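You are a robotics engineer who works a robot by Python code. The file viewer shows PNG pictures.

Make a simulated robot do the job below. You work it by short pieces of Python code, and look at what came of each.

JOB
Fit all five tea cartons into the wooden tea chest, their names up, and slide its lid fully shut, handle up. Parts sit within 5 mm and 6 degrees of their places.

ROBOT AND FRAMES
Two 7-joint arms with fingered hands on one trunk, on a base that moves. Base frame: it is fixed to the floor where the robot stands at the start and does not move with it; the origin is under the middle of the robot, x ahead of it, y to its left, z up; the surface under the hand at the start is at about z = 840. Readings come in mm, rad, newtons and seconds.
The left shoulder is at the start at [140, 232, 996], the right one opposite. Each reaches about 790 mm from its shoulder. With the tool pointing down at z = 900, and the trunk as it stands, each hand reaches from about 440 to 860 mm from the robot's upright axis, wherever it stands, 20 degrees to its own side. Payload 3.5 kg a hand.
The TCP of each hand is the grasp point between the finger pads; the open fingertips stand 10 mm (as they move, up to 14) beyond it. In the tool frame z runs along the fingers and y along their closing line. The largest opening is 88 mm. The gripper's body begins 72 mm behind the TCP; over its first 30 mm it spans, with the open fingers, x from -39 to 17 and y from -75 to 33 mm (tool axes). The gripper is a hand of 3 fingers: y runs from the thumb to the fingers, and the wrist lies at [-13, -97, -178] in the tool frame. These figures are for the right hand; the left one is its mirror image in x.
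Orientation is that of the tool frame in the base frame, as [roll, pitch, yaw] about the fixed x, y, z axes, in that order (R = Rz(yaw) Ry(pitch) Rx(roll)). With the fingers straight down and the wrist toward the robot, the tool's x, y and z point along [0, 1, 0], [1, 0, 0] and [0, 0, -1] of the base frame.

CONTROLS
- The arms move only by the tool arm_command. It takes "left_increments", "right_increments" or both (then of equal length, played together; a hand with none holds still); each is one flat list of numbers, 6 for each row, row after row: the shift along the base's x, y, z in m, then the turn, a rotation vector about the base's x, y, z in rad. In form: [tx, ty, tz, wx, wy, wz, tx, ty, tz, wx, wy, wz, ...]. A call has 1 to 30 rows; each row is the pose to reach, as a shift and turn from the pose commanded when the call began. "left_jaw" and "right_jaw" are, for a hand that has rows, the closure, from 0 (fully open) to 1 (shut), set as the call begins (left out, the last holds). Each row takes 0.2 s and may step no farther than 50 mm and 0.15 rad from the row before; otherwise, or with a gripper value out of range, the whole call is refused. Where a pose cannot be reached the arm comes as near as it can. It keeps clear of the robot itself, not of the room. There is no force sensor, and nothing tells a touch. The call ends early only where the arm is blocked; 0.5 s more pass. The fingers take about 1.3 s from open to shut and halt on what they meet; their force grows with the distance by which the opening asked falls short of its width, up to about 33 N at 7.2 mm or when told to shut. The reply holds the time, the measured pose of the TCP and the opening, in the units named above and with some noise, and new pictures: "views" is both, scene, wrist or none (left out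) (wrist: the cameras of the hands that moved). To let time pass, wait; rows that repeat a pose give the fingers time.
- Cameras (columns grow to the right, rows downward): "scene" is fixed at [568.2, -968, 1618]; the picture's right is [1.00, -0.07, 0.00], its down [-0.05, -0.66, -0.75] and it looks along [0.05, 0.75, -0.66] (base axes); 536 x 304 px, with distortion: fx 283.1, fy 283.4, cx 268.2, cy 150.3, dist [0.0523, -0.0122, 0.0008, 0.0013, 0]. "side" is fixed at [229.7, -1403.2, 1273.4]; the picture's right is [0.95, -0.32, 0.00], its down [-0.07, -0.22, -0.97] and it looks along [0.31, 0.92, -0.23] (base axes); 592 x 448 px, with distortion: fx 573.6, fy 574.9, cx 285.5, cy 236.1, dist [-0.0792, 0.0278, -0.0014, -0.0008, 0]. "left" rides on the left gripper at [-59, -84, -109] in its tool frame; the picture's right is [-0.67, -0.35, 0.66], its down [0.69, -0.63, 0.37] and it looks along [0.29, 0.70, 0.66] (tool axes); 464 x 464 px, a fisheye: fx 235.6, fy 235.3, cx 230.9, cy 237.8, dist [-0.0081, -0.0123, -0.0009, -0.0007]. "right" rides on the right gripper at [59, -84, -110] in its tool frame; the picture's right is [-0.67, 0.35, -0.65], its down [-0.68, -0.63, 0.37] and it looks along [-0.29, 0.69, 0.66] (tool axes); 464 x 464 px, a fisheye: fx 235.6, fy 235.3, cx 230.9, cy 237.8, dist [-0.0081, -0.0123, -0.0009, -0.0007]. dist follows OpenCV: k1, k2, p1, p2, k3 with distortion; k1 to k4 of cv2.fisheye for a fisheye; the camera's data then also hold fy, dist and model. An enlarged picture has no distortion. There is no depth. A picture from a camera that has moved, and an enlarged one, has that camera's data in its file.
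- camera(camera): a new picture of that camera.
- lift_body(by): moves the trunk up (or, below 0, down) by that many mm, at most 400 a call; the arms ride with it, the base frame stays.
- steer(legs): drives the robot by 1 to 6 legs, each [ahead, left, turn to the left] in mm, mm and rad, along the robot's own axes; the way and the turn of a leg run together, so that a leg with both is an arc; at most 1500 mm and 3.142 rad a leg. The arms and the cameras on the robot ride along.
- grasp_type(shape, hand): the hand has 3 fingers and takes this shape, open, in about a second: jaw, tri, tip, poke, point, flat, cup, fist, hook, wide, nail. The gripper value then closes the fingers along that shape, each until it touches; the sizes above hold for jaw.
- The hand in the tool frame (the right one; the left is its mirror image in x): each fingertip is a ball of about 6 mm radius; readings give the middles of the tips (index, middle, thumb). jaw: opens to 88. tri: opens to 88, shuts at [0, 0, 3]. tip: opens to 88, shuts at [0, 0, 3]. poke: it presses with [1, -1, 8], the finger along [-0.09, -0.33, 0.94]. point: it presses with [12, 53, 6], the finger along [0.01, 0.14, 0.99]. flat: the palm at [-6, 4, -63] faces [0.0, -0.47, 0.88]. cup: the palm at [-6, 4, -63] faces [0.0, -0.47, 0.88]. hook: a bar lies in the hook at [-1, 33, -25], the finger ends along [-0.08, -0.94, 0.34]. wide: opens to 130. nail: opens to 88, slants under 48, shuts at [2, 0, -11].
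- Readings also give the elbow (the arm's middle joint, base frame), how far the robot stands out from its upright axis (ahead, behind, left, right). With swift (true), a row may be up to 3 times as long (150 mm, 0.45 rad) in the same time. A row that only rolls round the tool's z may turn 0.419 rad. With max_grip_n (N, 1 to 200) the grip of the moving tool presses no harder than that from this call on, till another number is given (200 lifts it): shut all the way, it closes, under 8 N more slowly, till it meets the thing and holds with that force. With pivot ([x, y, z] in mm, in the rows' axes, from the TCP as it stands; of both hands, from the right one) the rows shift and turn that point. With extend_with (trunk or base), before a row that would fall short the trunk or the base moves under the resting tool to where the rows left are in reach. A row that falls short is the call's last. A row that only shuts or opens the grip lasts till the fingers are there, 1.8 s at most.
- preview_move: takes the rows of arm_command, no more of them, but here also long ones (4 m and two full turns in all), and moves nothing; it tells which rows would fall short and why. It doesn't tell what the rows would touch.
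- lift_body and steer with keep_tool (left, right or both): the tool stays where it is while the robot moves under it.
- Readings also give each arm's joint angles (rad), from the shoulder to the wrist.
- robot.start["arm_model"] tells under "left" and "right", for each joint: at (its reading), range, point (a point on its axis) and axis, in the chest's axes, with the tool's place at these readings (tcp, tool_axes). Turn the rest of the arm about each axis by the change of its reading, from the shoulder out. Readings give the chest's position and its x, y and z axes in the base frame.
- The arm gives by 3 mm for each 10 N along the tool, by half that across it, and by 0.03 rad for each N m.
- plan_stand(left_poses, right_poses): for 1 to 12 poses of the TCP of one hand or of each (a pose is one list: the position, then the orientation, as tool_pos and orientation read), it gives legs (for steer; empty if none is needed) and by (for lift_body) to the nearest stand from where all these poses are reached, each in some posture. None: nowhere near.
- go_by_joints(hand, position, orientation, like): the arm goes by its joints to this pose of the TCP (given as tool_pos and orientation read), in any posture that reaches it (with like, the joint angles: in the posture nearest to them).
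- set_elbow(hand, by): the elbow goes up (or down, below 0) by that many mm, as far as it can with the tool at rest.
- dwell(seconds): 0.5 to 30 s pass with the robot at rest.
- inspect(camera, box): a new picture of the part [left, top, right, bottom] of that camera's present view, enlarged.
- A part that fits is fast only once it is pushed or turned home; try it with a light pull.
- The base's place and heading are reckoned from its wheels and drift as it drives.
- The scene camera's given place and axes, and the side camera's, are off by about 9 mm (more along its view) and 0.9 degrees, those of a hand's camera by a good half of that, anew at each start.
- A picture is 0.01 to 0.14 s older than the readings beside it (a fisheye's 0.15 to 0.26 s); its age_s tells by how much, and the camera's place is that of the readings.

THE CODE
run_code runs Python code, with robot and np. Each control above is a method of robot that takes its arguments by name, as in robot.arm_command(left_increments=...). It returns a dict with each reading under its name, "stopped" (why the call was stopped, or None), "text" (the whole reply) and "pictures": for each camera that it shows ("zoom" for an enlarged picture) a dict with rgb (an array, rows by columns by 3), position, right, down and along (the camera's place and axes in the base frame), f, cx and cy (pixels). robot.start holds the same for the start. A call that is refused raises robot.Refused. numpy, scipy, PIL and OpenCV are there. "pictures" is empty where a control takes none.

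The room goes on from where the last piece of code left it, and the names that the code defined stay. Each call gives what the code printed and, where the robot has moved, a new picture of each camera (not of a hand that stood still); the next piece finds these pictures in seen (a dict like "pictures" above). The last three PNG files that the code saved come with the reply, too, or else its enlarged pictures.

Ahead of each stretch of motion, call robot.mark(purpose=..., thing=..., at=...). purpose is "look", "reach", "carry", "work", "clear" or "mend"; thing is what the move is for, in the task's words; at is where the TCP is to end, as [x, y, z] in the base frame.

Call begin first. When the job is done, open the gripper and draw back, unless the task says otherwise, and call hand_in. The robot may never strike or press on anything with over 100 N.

Request:
begin()

```text
The code runs in /workdir/runs/start0.
clock: 0.0
left_tool_pos: [522.4, 201.2, 1042.3]
left_orientation: [-3.139, 0.002, 1.572]
left_grip_width: 87.6
left_shape: jaw
left_fingertips: [[-5.3, 48.4, 1.8], [9.7, 50.1, 3.4], [-0.9, -49.8, 1.2]]
left_joint angles: [2.04, 1.396, -0.888, 2.018, 2.257, -2.121, 1.826]
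left_elbow: [323.5, 454.0, 1098.3]
right_tool_pos: [332.1, -404.2, 1026.7]
right_orientation: [-3.14, 0.003, 1.571]
right_grip_width: 87.4
right_shape: jaw
right_fingertips: [[4.7, 49.2, 1.6], [-8.7, 49.7, 3.2], [-0.2, -50.5, 0.3]]
right_joint angles: [2.621, 0.244, 1.332, 2.313, 0.41, 2.351, 0.227]
right_elbow: [362.1, -159.7, 1196.3]
trunk travel left (down, up): [-84.0, 371.0]
robot x, y, heading: [-2.3, -2.2, -0.001]
stands out: [586.0, 243.0, 520.0, 468.0]
chest position: [80.3, -0.2, 988.1]
chest axes: [[0.9343, -0.0001, -0.3566], [0.0, 1.0, -0.0004], [0.3566, 0.0004, 0.9343]]
at 0 s; pictures: scene, right, left, side
```

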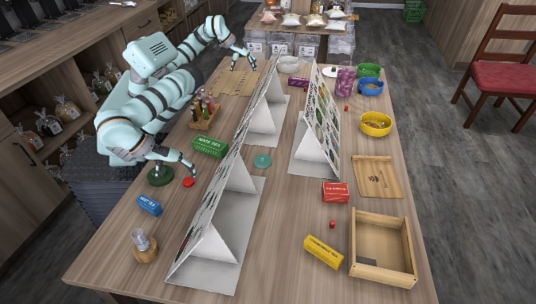

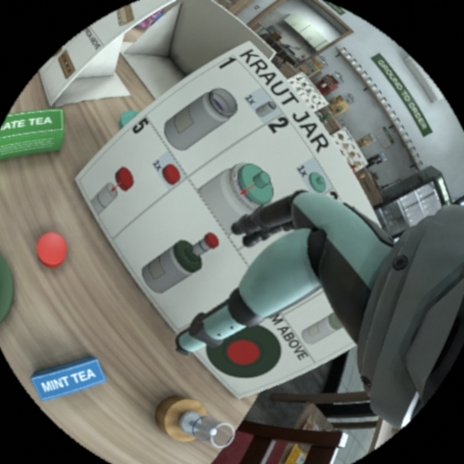

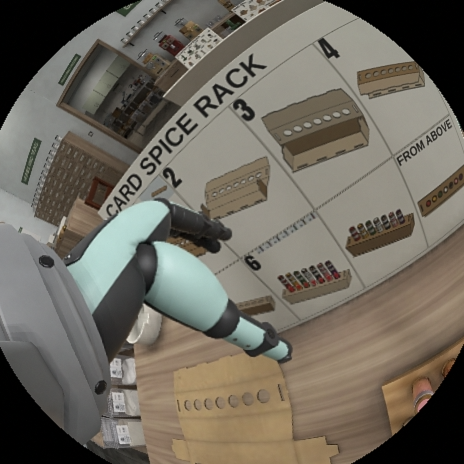

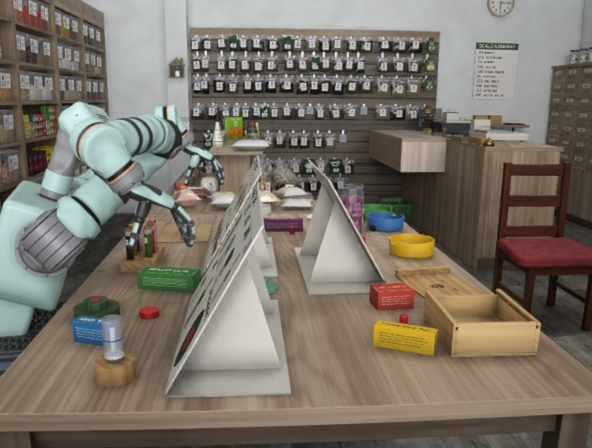

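```python
import pickle, os
from PIL import Image
print(robot.start.keys())
for k,v in robot.start.items():
    if k not in('pictures',): print(k, v)
for k,p in robot.start['pictures'].items():
    print(k,{a:b for a,b in p.items() if a!='rgb'})
def sv(rgb,name,s=1):
    im=Image.fromarray(rgb)
    if s!=1: im=im.resize((int(im.width*s),int(im.height*s)),Image.LANCZOS)
    im.save(name)
Z={}
def zoom(cam,box,name=None):
    r=robot.inspect(camera=cam,box=box)
    p=r['pictures']['zoom']
    if name:
        Z[name]=p; sv(p['rgb'],name+'.png')
    return p
p=zoom('scene',[290,130,450,304],'s1'); print({a:b for a,b in p.items() if a!='rgb'},p['rgb'].shape)
p=zoom('scene',[240,30,410,150],'s2')
p=zoom('scene',[100,70,290,290],'s3')
```

```text
dict_keys(['stopped', 'text', 'clock', 'left_tool_pos', 'left_orientation', 'left_grip_width', 'left_shape', 'left_fingertips', 'left_joint angles', 'left_elbow', 'right_tool_pos', 'right_orientation', 'right_grip_width', 'right_shape', 'right_fingertips', 'right_joint angles', 'right_elbow', 'trunk travel left (down, up)', 'robot x, y, heading', 'stands out', 'chest position', 'chest axes', 'pictures', 'arm_model'])
stopped None
text clock: 0.0
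left_tool_pos: [522.4, 201.2, 1042.3]
left_orientation: [-3.139, 0.002, 1.572]
left_grip_width: 87.6
left_shape: jaw
left_fingertips: [[-5.3, 48.4, 1.8], [9.7, 50.1, 3.4], [-0.9, -49.8, 1.2]]
left_joint angles: [2.04, 1.396, -0.888, 2.018, 2.257, -2.121, 1.826]
left_elbow: [323.5, 454.0, 1098.3]
right_tool_pos: [332.1, -404.2, 1026.7]
right_orientation: [-3.14, 0.003, 1.571]
right_grip_width: 87.4
right_shape: jaw
right_fingertips: [[4.7, 49.2, 1.6], [-8.7, 49.7, 3.2], [-0.2, -50.5, 0.3]]
right_joint angles: [2.621, 0.244, 1.332, 2.313, 0.41, 2.351, 0.227]
right_elbow: [362.1, -159.7, 1196.3]
trunk travel left (down, up): [-84.0, 371.0]
robot x, y, heading: [-2.3, -2.2, -0.001]
stands out: [586.0, 243.0, 520.0, 468.0]
chest position: [80.3, -0.2, 988.1]
chest axes: [[0.9343, -0.0001, -0.3566], [0.0, 1.0, -0.0004], [0.3566, 0.0004, 0.9343]]
clock 0.0
left_tool_pos [522.4, 201.2, 1042.3]
left_orientation [-3.139, 0.002, 1.572]
left_grip_width 87.6
left_shape jaw
left_fingertips [[-5.3, 48.4, 1.8], [9.7, 50.1, 3.4], [-0.9, -49.8, 1.2]]
left_joint angles [2.04, 1.396, -0.888, 2.018, 2.257, -2.121, 1.826]
left_elbow [323.5, 454.0, 1098.3]
right_tool_pos [332.1, -404.2, 1026.7]
right_orientation [-3.14, 0.003, 1.571]
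right_grip_width 87.4
right_shape jaw
right_fingertips [[4.7, 49.2, 1.6], [-8.7, 49.7, 3.2], [-0.2, -50.5, 0.3]]
right_joint angles [2.621, 0.244, 1.332, 2.313, 0.41, 2.351, 0.227]
right_elbow [362.1, -159.7, 1196.3]
trunk travel left (down, up) [-84.0, 371.0]
robot x, y, heading [-2.3, -2.2, -0.001]
stands out [586.0, 243.0, 520.0, 468.0]
chest position [80.3, -0.2, 988.1]
chest axes [[0.9343, -0.0001, -0.3566], [0.0, 1.0, -0.0004], [0.3566, 0.0004, 0.9343]]
arm_model {'left': {'at': [2.04046, 1.39539, -0.88872, 2.01812, 2.25689, -2.12145, 1.82596], 'range': [[-1.15192, 2.96706], [-0.40143, 2.56563], [-2.56563, 2.56563], [0.03491, 2.51327], [-2.86234, 2.86234], [-2.86234, 2.86234], [-3.00197, 3.00197]], 'point': [[35.4, 172.6, 0.1], [53.0, 231.5, 27.9], [89.7, 302.7, 69.7], [184.7, 451.5, 188.3], [210.3, 384.0, 251.5], [233.4, 213.0, 340.9], [280.1, 213.0, 311.8]], 'axis': [[0.0014, -0.9552, -0.2959], [-0.4563, -0.2639, 0.8498], [-0.406, -0.7881, -0.4627], [0.8534, -0.1458, -0.5005], [-0.1192, 0.8801, -0.4595], [-0.8678, 0.2175, -0.4469], [-0.8488, -0.0004, 0.5288]], 'slides': [False, False, False, False, False, False, False], 'tcp': [387.8, 200.3, 209.8], 'tool_axes': [[-0.0009, 1.0, -0.0006], [0.9331, 0.001, 0.3596], [0.3596, -0.0003, -0.9331]]}, 'right': {'at': [2.62166, 0.244, 1.33134, 2.31186, 0.41015, 2.35096, 0.22619], 'range': [[-1.15192, 2.96706], [-0.40143, 2.56563], [-2.56563, 2.56563], [0.03491, 2.51327], [-2.86234, 2.86234], [-2.86234, 2.86234], [-3.00197, 3.00197]], 'point': [[35.4, -173.4, 0.0], [45.2, -229.8, 35.6], [89.6, -201.8, 109.1], [188.2, -162.0, 293.3], [152.6, -250.9, 299.0], [62.1, -417.4, 255.8], [108.8, -417.4, 226.7]], 'axis': [[-0.0012, -0.9554, 0.2952], [0.87, -0.1465, -0.4708], [0.4924, 0.3093, 0.8136], [0.8514, -0.3652, -0.3764], [-0.4657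, -0.8566, -0.2223], [0.5265, -0.8443, -0.0995], [0.8489, -0.0007, -0.5285]], 'slides': [False, False, False, False, False, False, False], 'tcp': [216.5, -404.8, 124.7], 'tool_axes': [[0.0008, 1.0, 0.0], [0.933, -0.0008, 0.3599], [0.3599, -0.0003, -0.933]]}}
scene {'position': array([ 568.2, -968. , 1618. ]), 'right': array([ 0.9973, -0.0733,  0.    ]), 'down': array([-0.0487, -0.6627, -0.7473]), 'along': array([ 0.0548,  0.7453, -0.6644]), 'f': 283.1, 'cx': 268.2, 'cy': 150.3, 'fy': 283.4, 'dist': array([ 0.0523, -0.0122,  0.0008,  0.0013,  0.    ]), 'model': 'radial', 'age_s': 0.087}
right {'position': array([ 249.4, -344.6, 1136.1]), 'right': array([ 0.3492, -0.6685,  0.6567]), 'down': array([-0.6297, -0.6864, -0.3638]), 'along': array([ 0.6939, -0.2865, -0.6606]), 'f': 235.6, 'cx': 230.9, 'cy': 237.8, 'fy': 235.3, 'dist': array([-0.0081, -0.0123, -0.0009, -0.0007]), 'model': 'fisheye', 'age_s': 0.214}
left {'position': array([ 439.7,  141.9, 1152.9]), 'right': array([-0.3495, -0.6705, -0.6545]), 'down': array([-0.629 ,  0.6856, -0.3665]), 'along': array([ 0.6944,  0.2835, -0.6613]), 'f': 235.6, 'cx': 230.9, 'cy': 237.8, 'fy': 235.3, 'dist': array([-0.0081, -0.0123, -0.0009, -0.0007]), 'model': 'fisheye', 'age_s': 0.182}
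side {'position': array([  229.7, -1403.2,  1273.4]), 'right': array([ 0.9487, -0.3162,  0.    ]), 'down': array([-0.0741, -0.2224, -0.9721]), 'along': array([ 0.3074,  0.9222, -0.2345]), 'f': 573.6, 'cx': 285.5, 'cy': 236.1, 'fy': 574.9, 'dist': array([-0.0792,  0.0278, -0.0014, -0.0008,  0.    ]), 'model': 'radial', 'age_s': 0.092}
{'position': array([ 568.2, -968. , 1618. ]), 'right': array([ 0.9973, -0.0733,  0.    ]), 'down': array([-0.0487, -0.6627, -0.7473]), 'along': array([ 0.0548,  0.7453, -0.6644]), 'f': 505.9, 'cx': 89.8, 'cy': 36.1, 'age_s': 0.087} (306, 536, 3)
at 0 s; pictures: s1.png, s2.png, s3.png
```

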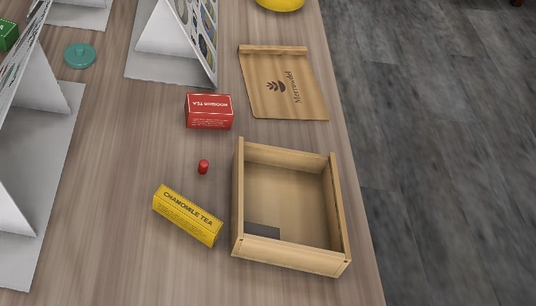

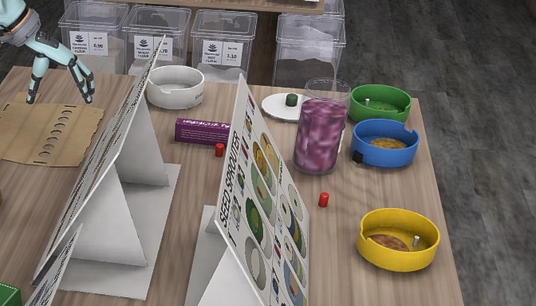

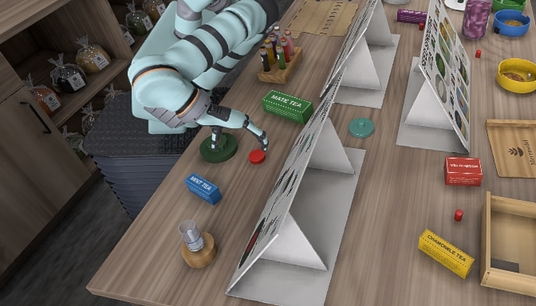

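```python
p=zoom('right',[30,0,190,130],'r1')
p=zoom('scene',[335,195,435,295],'s4')
p=zoom('side',[360,250,560,380],'d1')
```

```text
at 0 s; pictures: r1.png, s4.png, d1.png
```

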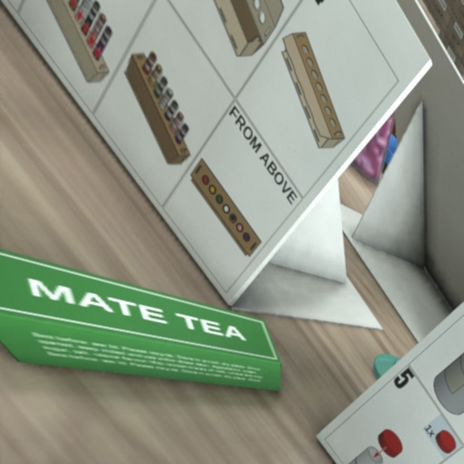

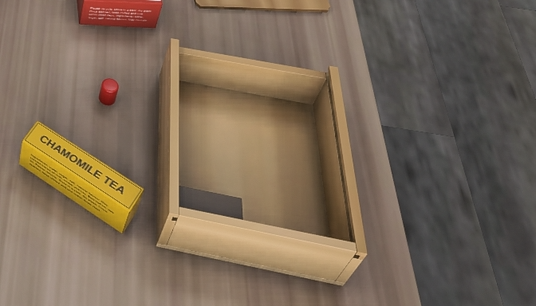

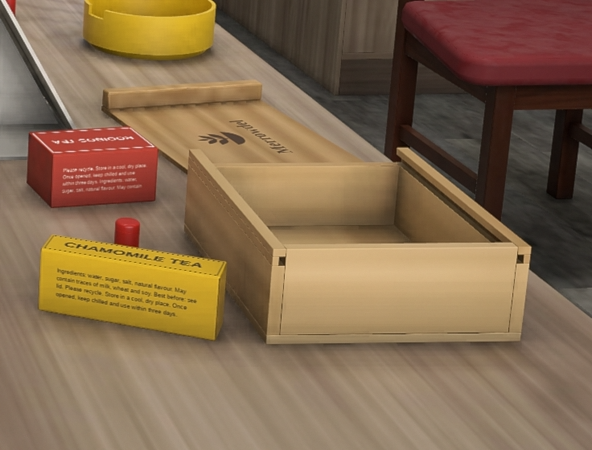

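```python
p=zoom('scene',[340,200,430,251],'c1')
p=zoom('scene',[340,243,430,294],'c2')
p=zoom('scene',[335,150,425,201],'c3')
for k in ['c1','c2','c3']:
    sv(Z[k]['rgb'],k+'.png',2); print({a:b for a,b in Z[k].items() if a in('f','cx','cy')})
```

```text
{'f': 1704.9, 'cx': -423.7, 'cy': -293.1}
{'f': 1715.5, 'cx': -425.2, 'cy': -548.9}
{'f': 1707.5, 'cx': -397.6, 'cy': 2.3}
at 0 s; pictures: c1.png, c2.png, c3.png
```

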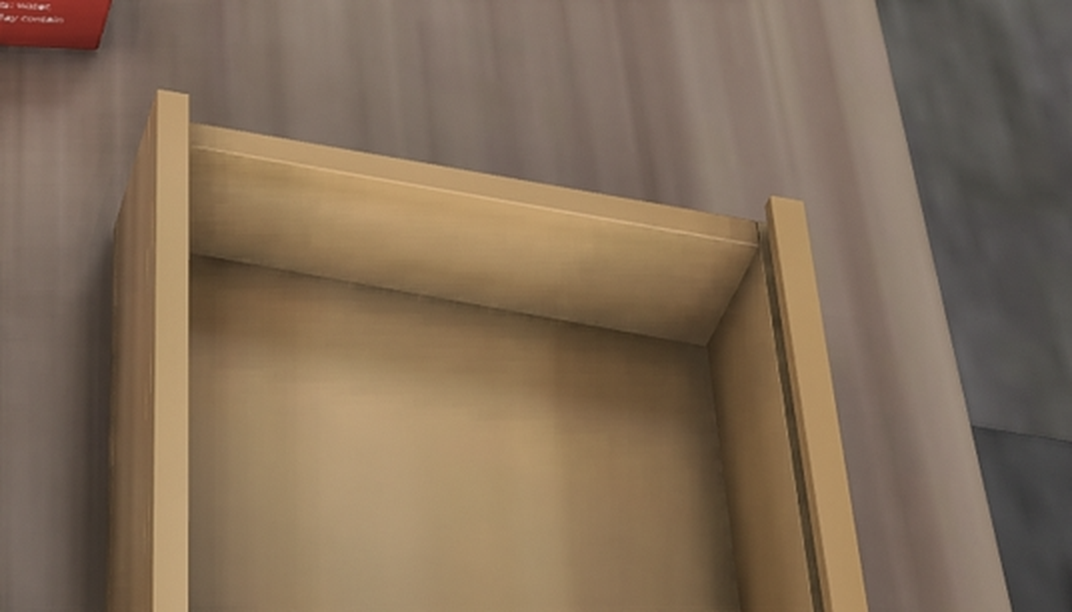

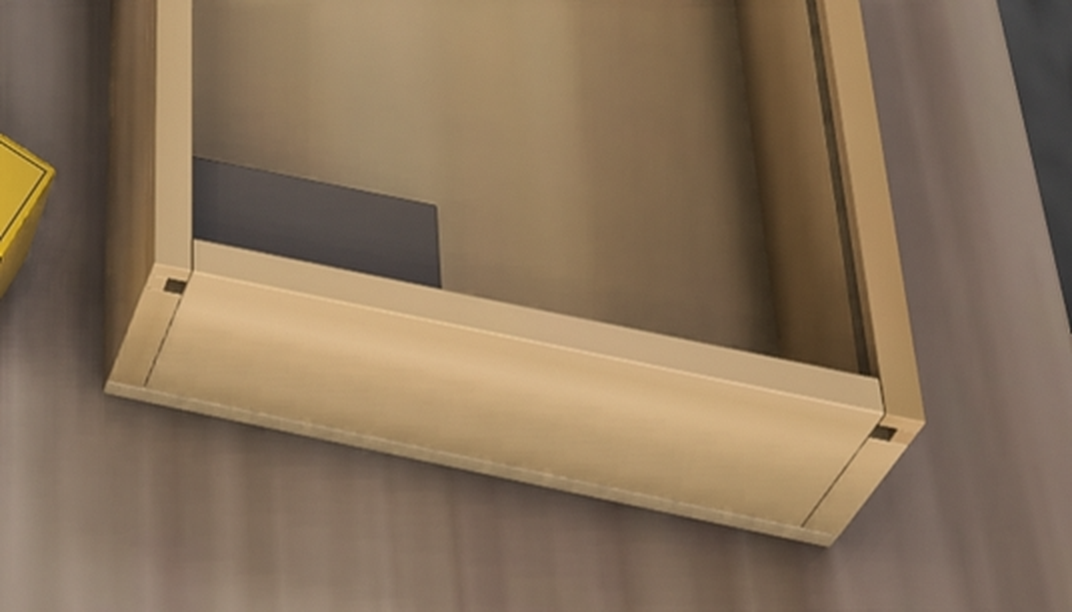

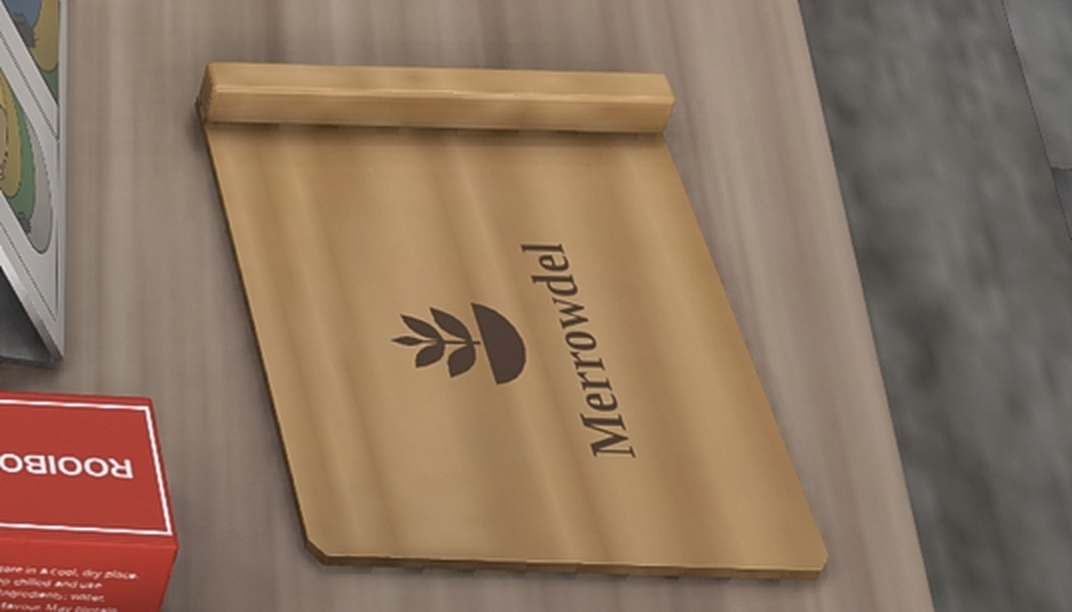

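```python
p=zoom('scene',[280,225,370,276],'c4')
p=zoom('scene',[292,167,382,218],'c5')
p=zoom('scene',[255,58,345,109],'c6')
for k in ['c4','c5','c6']:
    sv(Z[k]['rgb'],k+'.png',2); print({a:b for a,b in Z[k].items() if a in('f','cx','cy')})
```

```text
{'f': 1705.2, 'cx': -70.1, 'cy': -443.3}
{'f': 1703.7, 'cx': -142.4, 'cy': -99.2}
{'f': 1694.7, 'cx': 78.9, 'cy': 550.6}
at 0 s; pictures: c4.png, c5.png, c6.png
```

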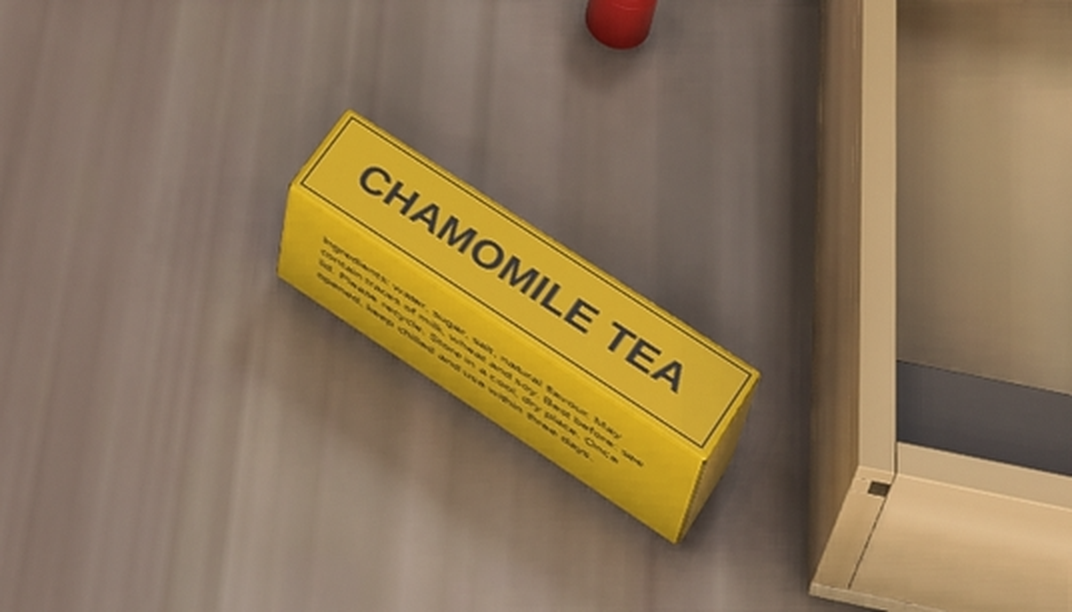

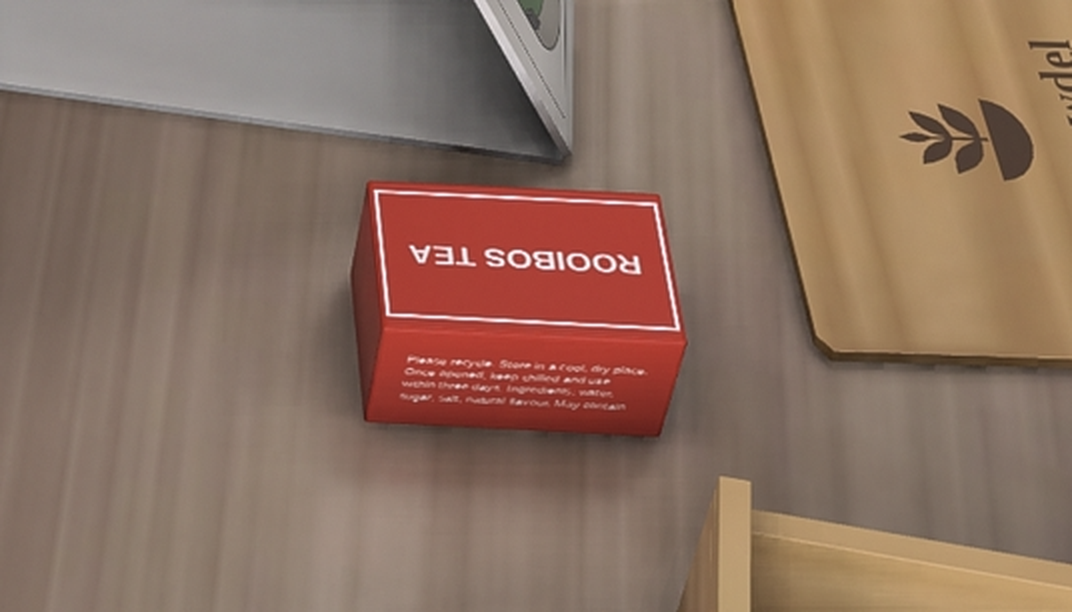

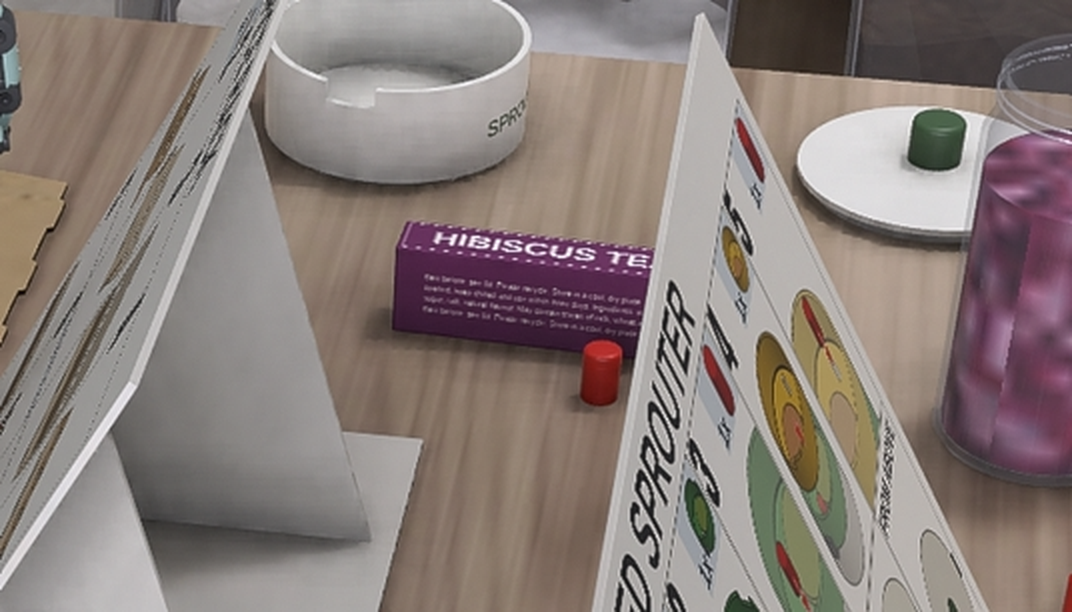

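```python
p=zoom('scene',[105,180,195,231],'c7')
p=zoom('scene',[165,122,255,173],'c8')
p=zoom('side',[240,185,339,260],'d2')
for k in ['c7','c8','d2']:
    sv(Z[k]['rgb'],k+'.png',2); print({a:b for a,b in Z[k].items() if a in('f','cx','cy')})
```

```text
{'f': 1707.5, 'cx': 972.8, 'cy': -176.1}
{'f': 1696.2, 'cx': 615.0, 'cy': 169.6}
{'f': 3426.5, 'cx': 271.9, 'cy': 306.1}
at 0 s; pictures: c7.png, c8.png, d2.png
```

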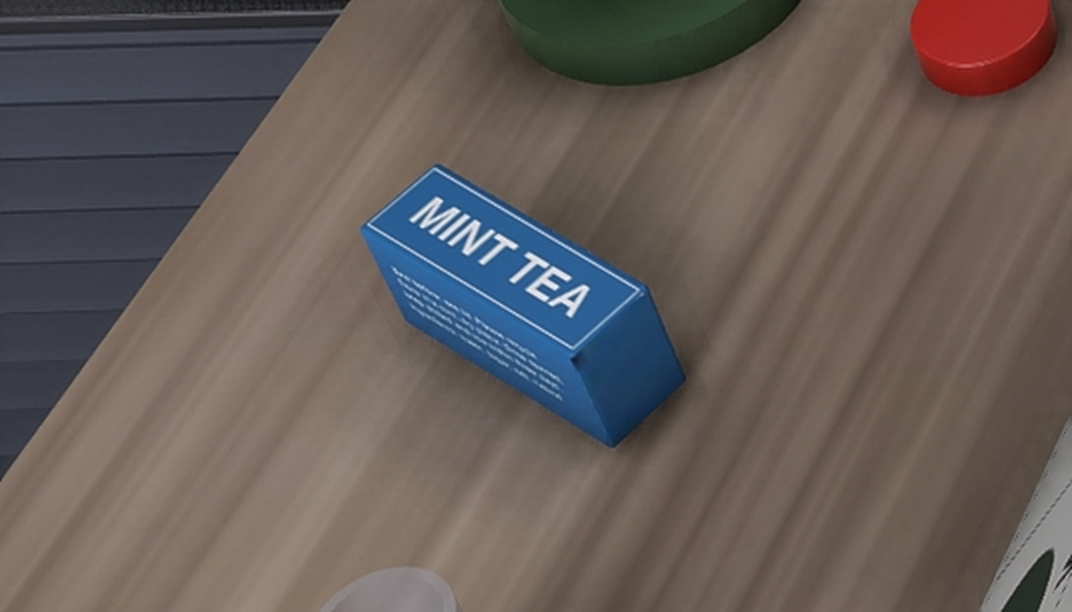

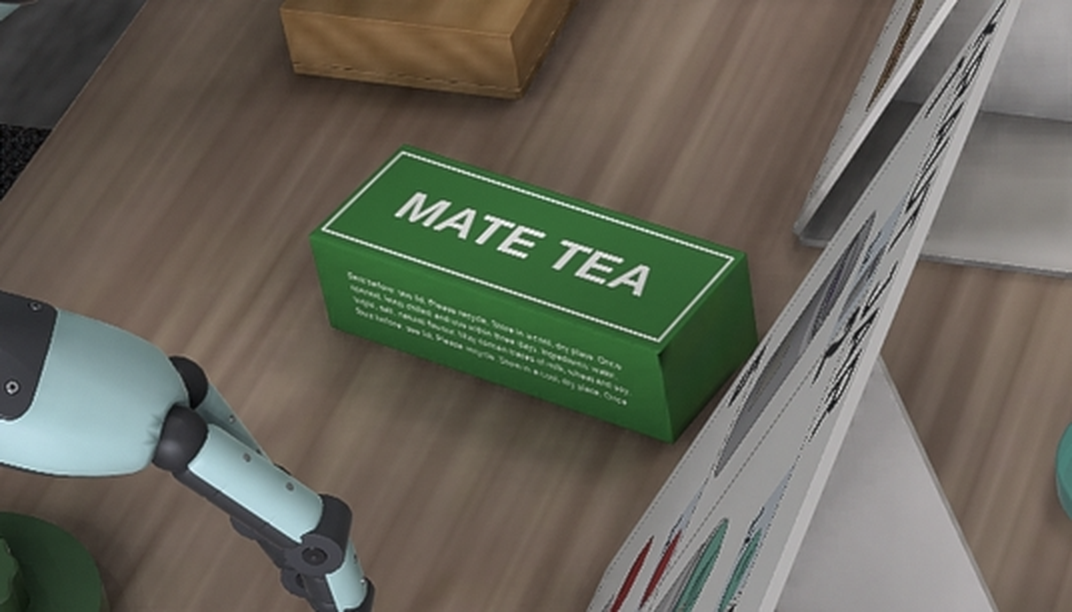

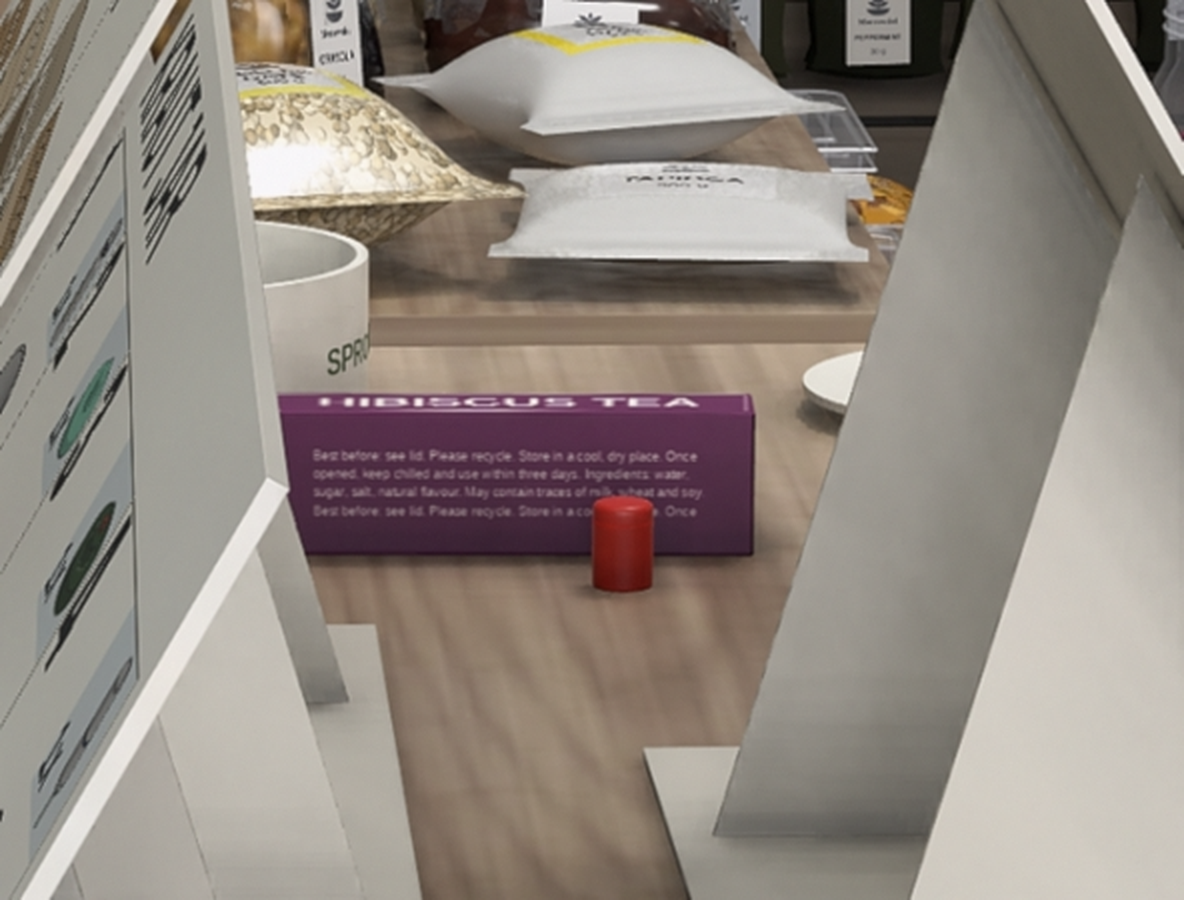

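```python
p=zoom('side',[362,278,461,361],'d3')
p=zoom('side',[420,275,545,365],'d4')
p=zoom('side',[385,250,484,325],'d5')
for k in ['d3','d4','d5']:
    sv(Z[k]['rgb'],k+'.png',2); print({a:b for a,b in Z[k].items() if a in('f','cx','cy')},Z[k]['rgb'].shape)
```

```text
{'f': 3062.7, 'cx': -383.2, 'cy': -223.7} (450, 592, 3)
{'f': 2615.9, 'cx': -616.8, 'cy': -163.9} (450, 592, 3)
{'f': 3355.6, 'cx': -583.9, 'cy': -78.8} (450, 592, 3)
at 0 s; pictures: d3.png, d4.png, d5.png
```

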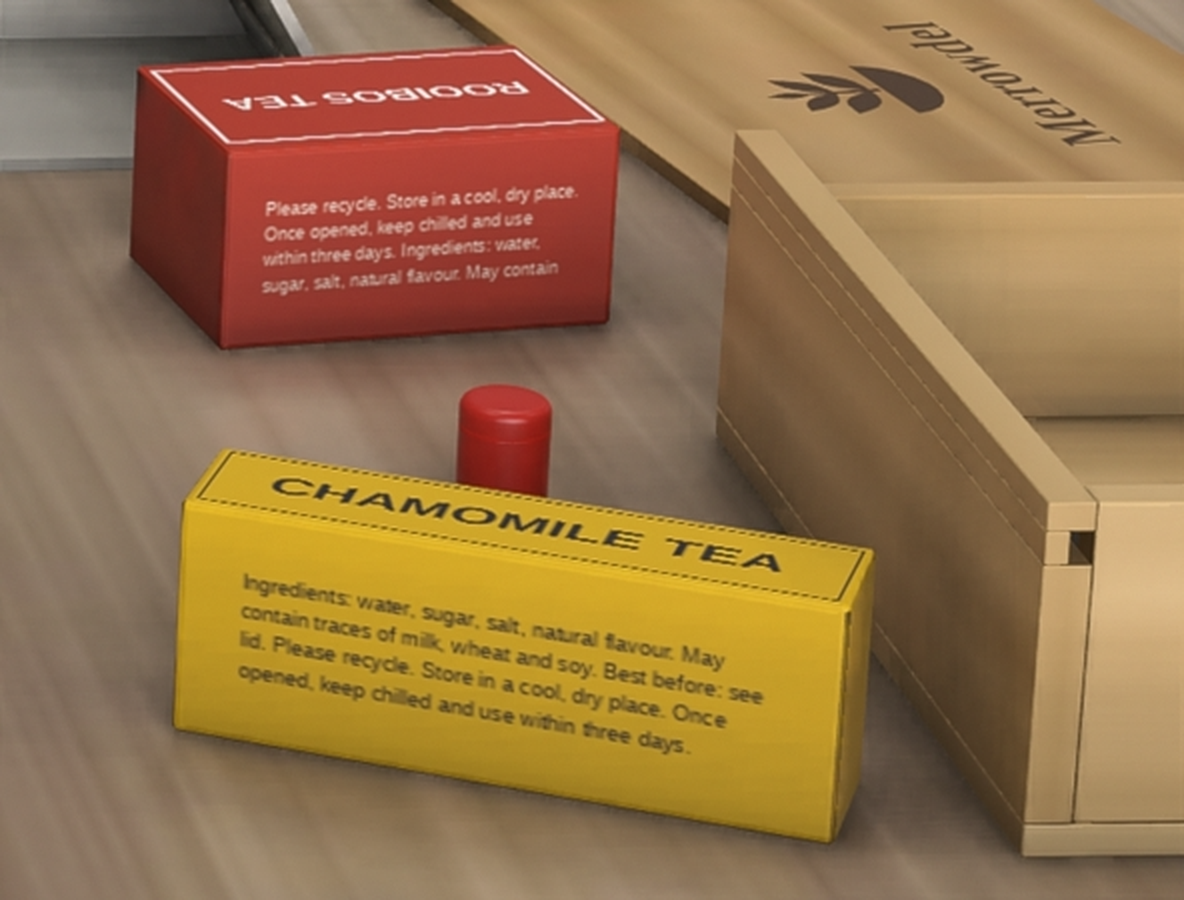

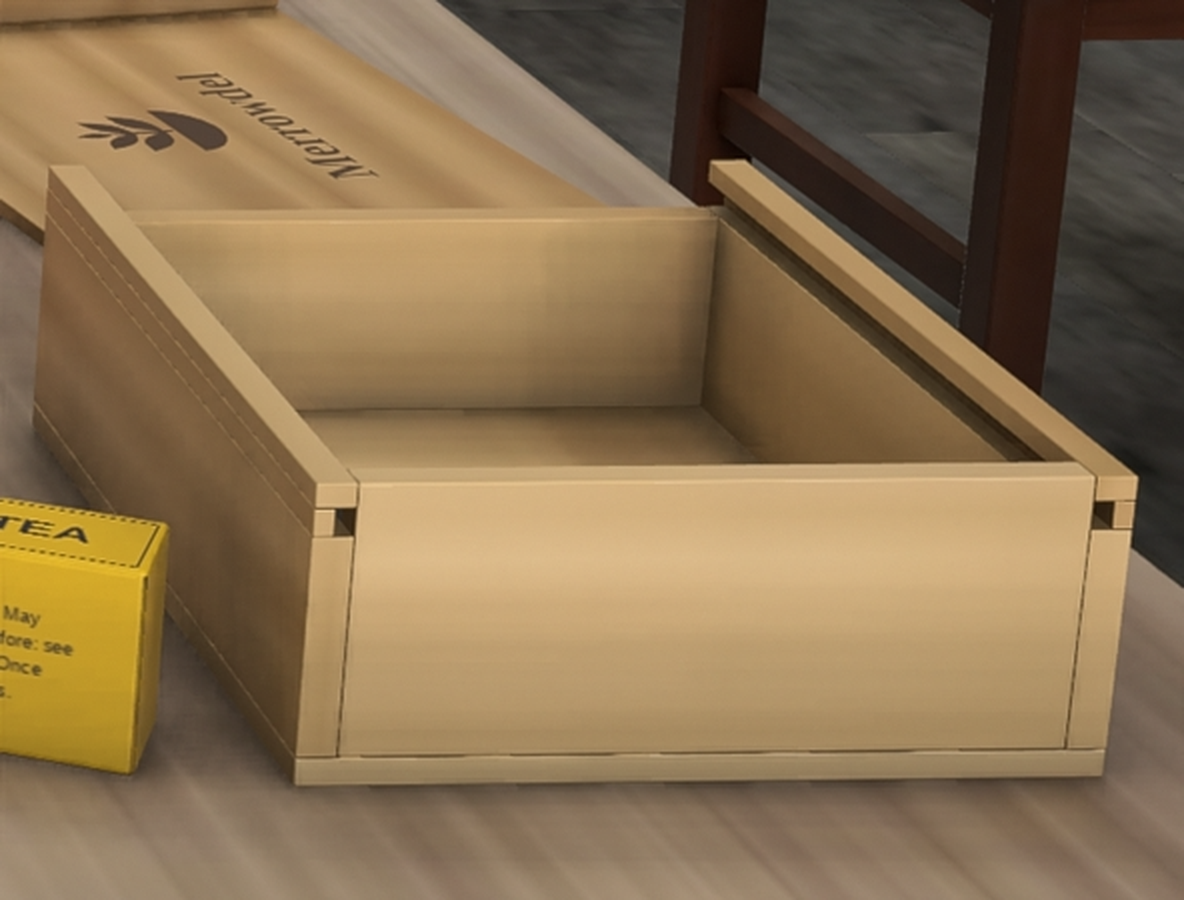

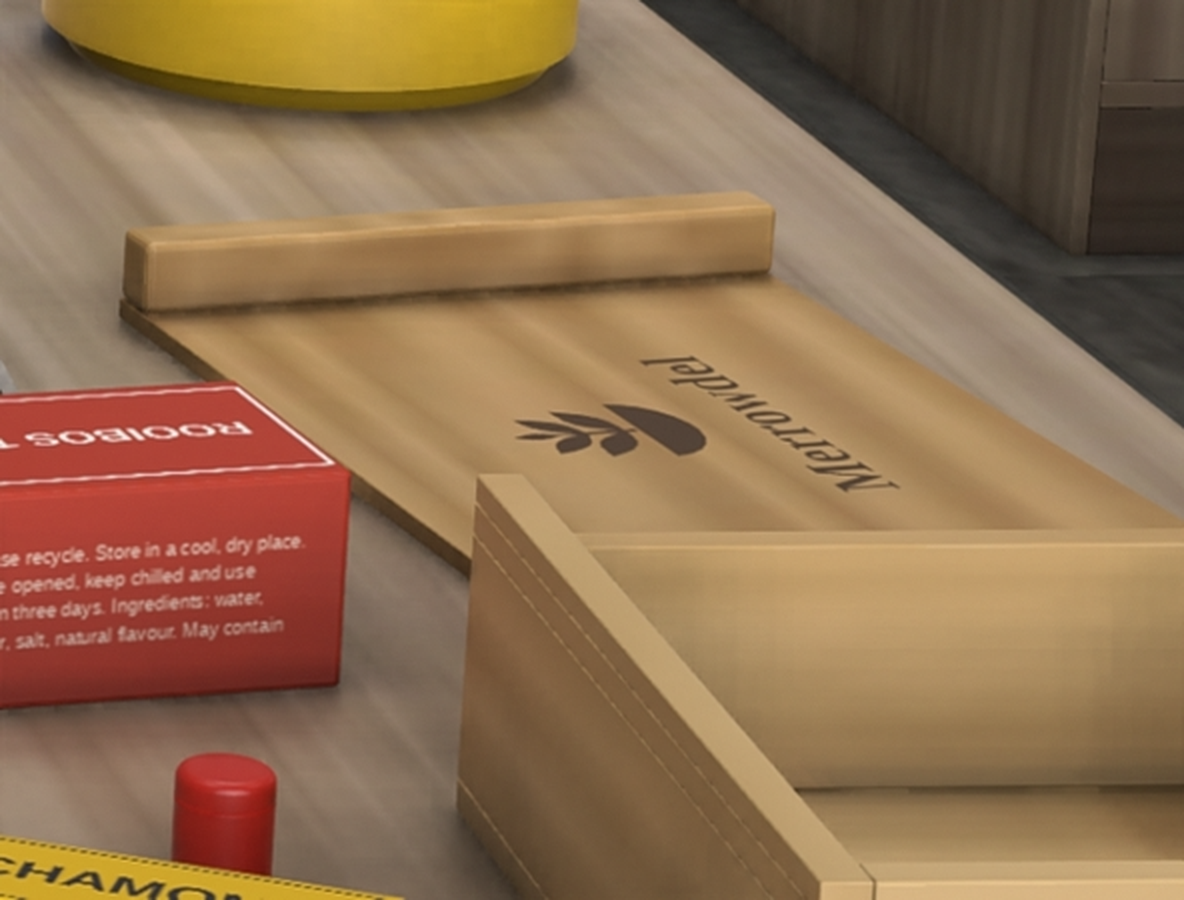

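```python
p=zoom('side',[55,285,154,360],'d6')
p=zoom('side',[120,245,219,320],'d7')
p=zoom('right',[20,330,120,430],'r2')
for k in ['d6','d7','r2']:
    sv(Z[k]['rgb'],k+'.png',2); print({a:b for a,b in Z[k].items() if a!='rgb'},Z[k]['rgb'].shape)
```

```text
{'position': array([  229.7, -1403.2,  1273.4]), 'right': array([ 0.9487, -0.3162,  0.    ]), 'down': array([-0.0741, -0.2224, -0.9721]), 'along': array([ 0.3074,  0.9222, -0.2345]), 'f': 3329.8, 'cx': 1358.6, 'cy': -282.3, 'age_s': 0.092} (450, 592, 3)
{'position': array([  229.7, -1403.2,  1273.4]), 'right': array([ 0.9487, -0.3162,  0.    ]), 'down': array([-0.0741, -0.2224, -0.9721]), 'along': array([ 0.3074,  0.9222, -0.2345]), 'f': 3387.8, 'cx': 985.0, 'cy': -50.5, 'age_s': 0.092} (450, 592, 3)
{'position': array([ 249.4, -344.6, 1136.1]), 'right': array([ 0.3492, -0.6685,  0.6567]), 'down': array([-0.6297, -0.6864, -0.3638]), 'along': array([ 0.6939, -0.2865, -0.6606]), 'f': 274.2, 'cx': 587.9, 'cy': -124.3, 'age_s': 0.214} (464, 464, 3)
at 0 s; pictures: d6.png, d7.png, r2.png
```

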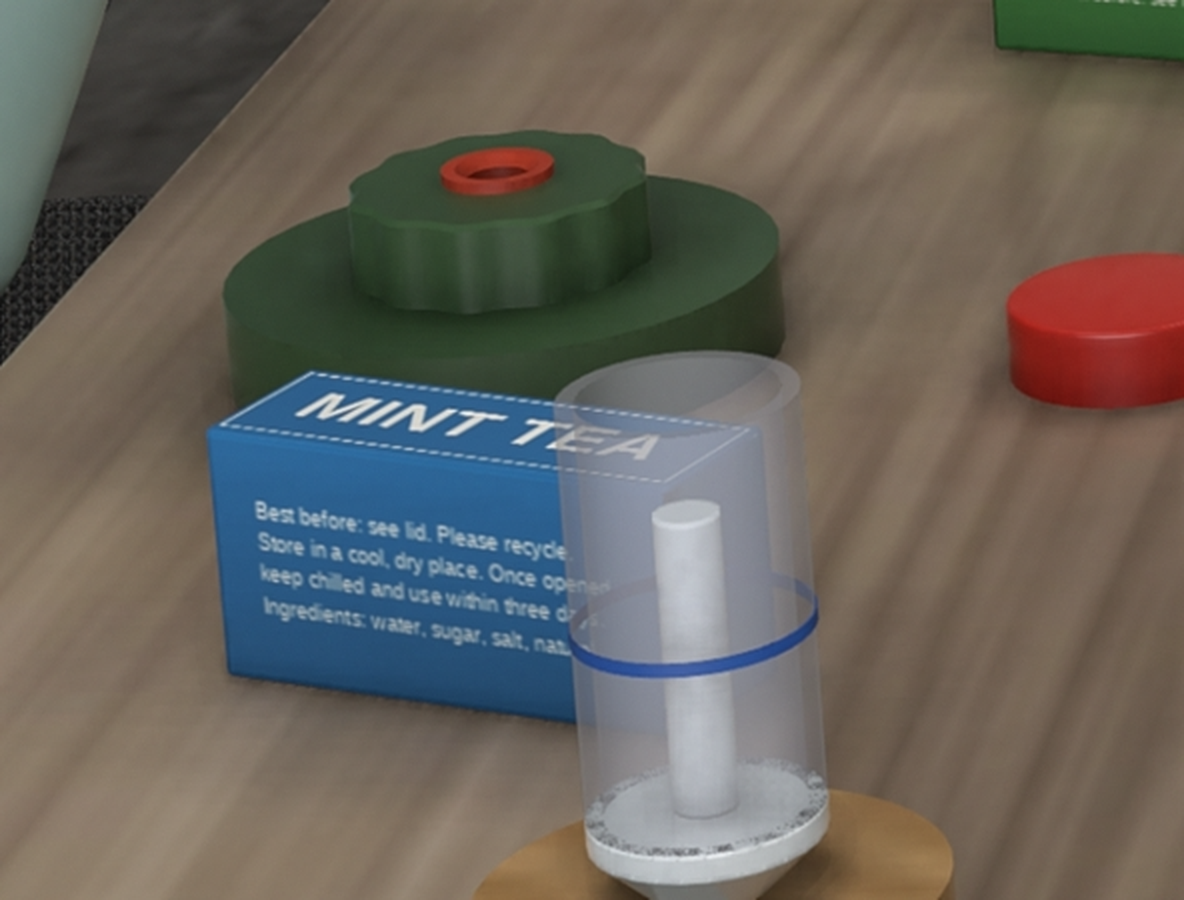

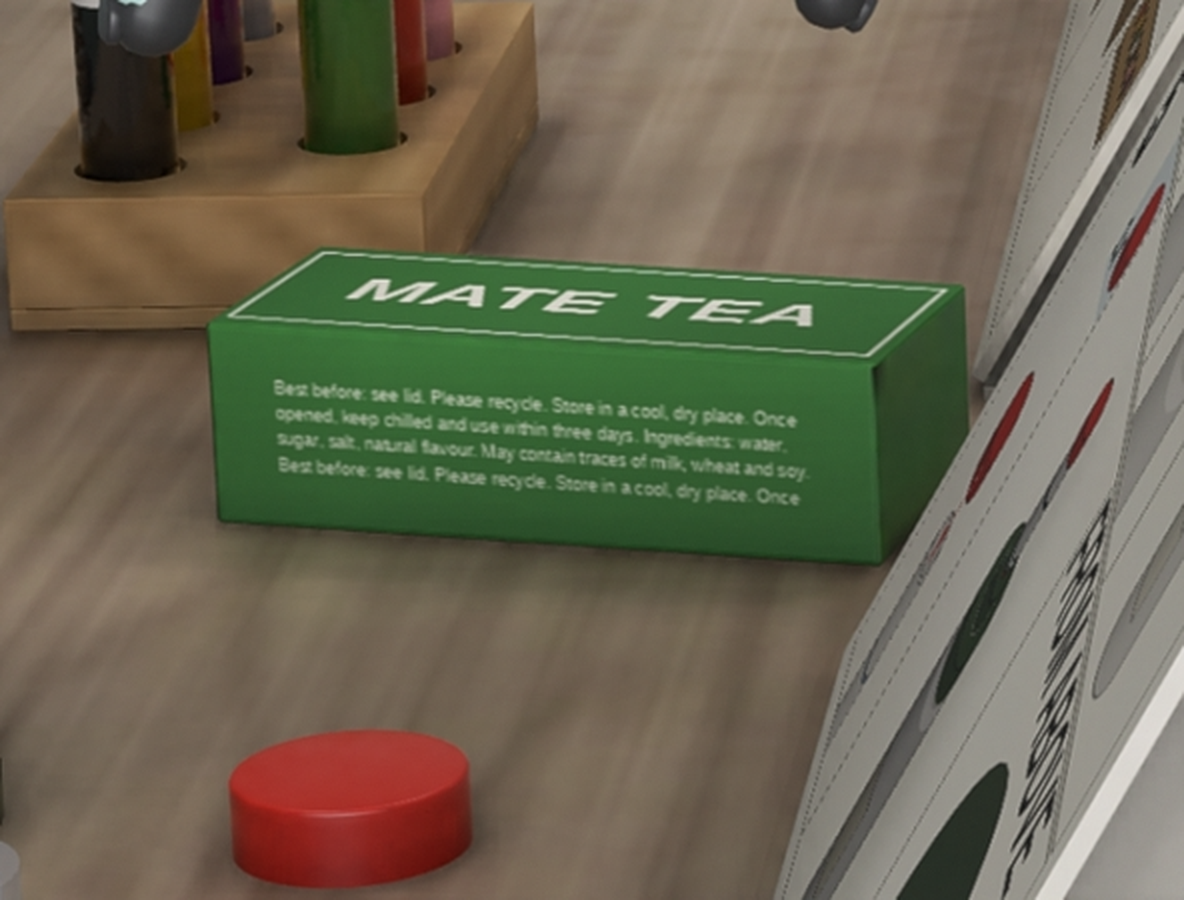

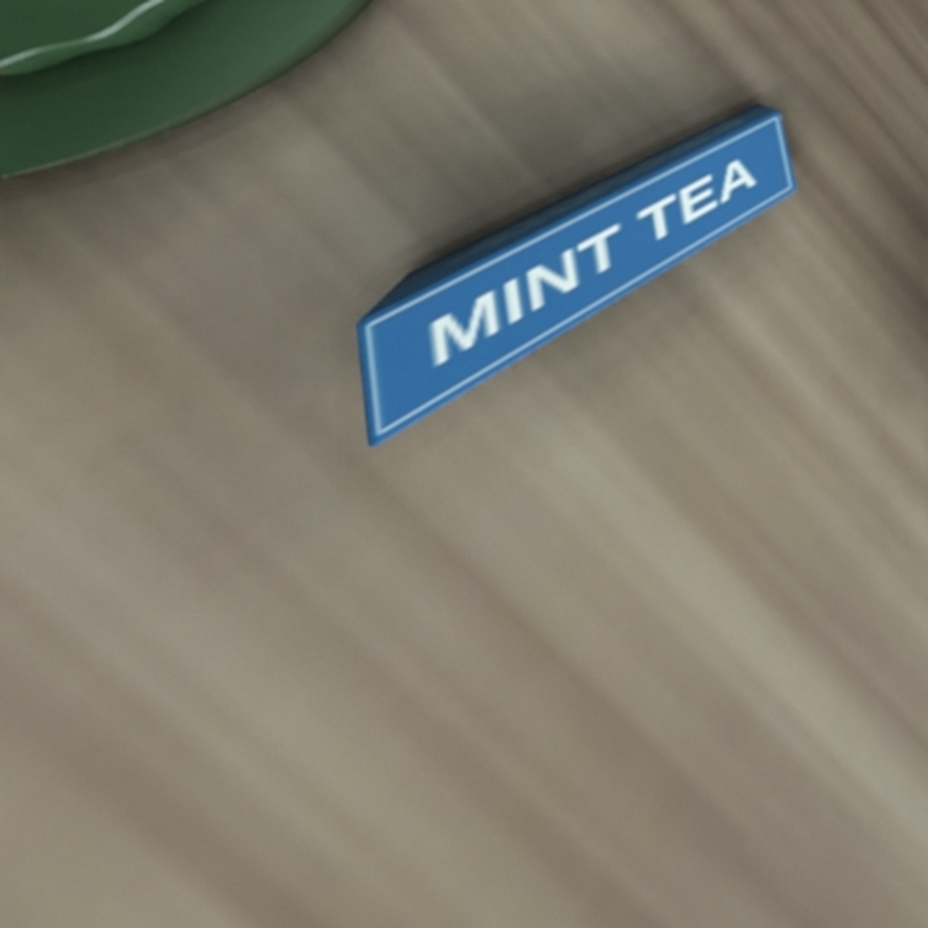

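```python
p=zoom('scene',[135,140,225,191],'c9')
p=zoom('side',[110,185,209,260],'d8')
p=zoom('scene',[200,35,290,86],'c10')
for k in ['c9','d8','c10']:
    sv(Z[k]['rgb'],k+'.png',2)
```

```text
at 0 s; pictures: c9.png, d8.png, c10.png
```

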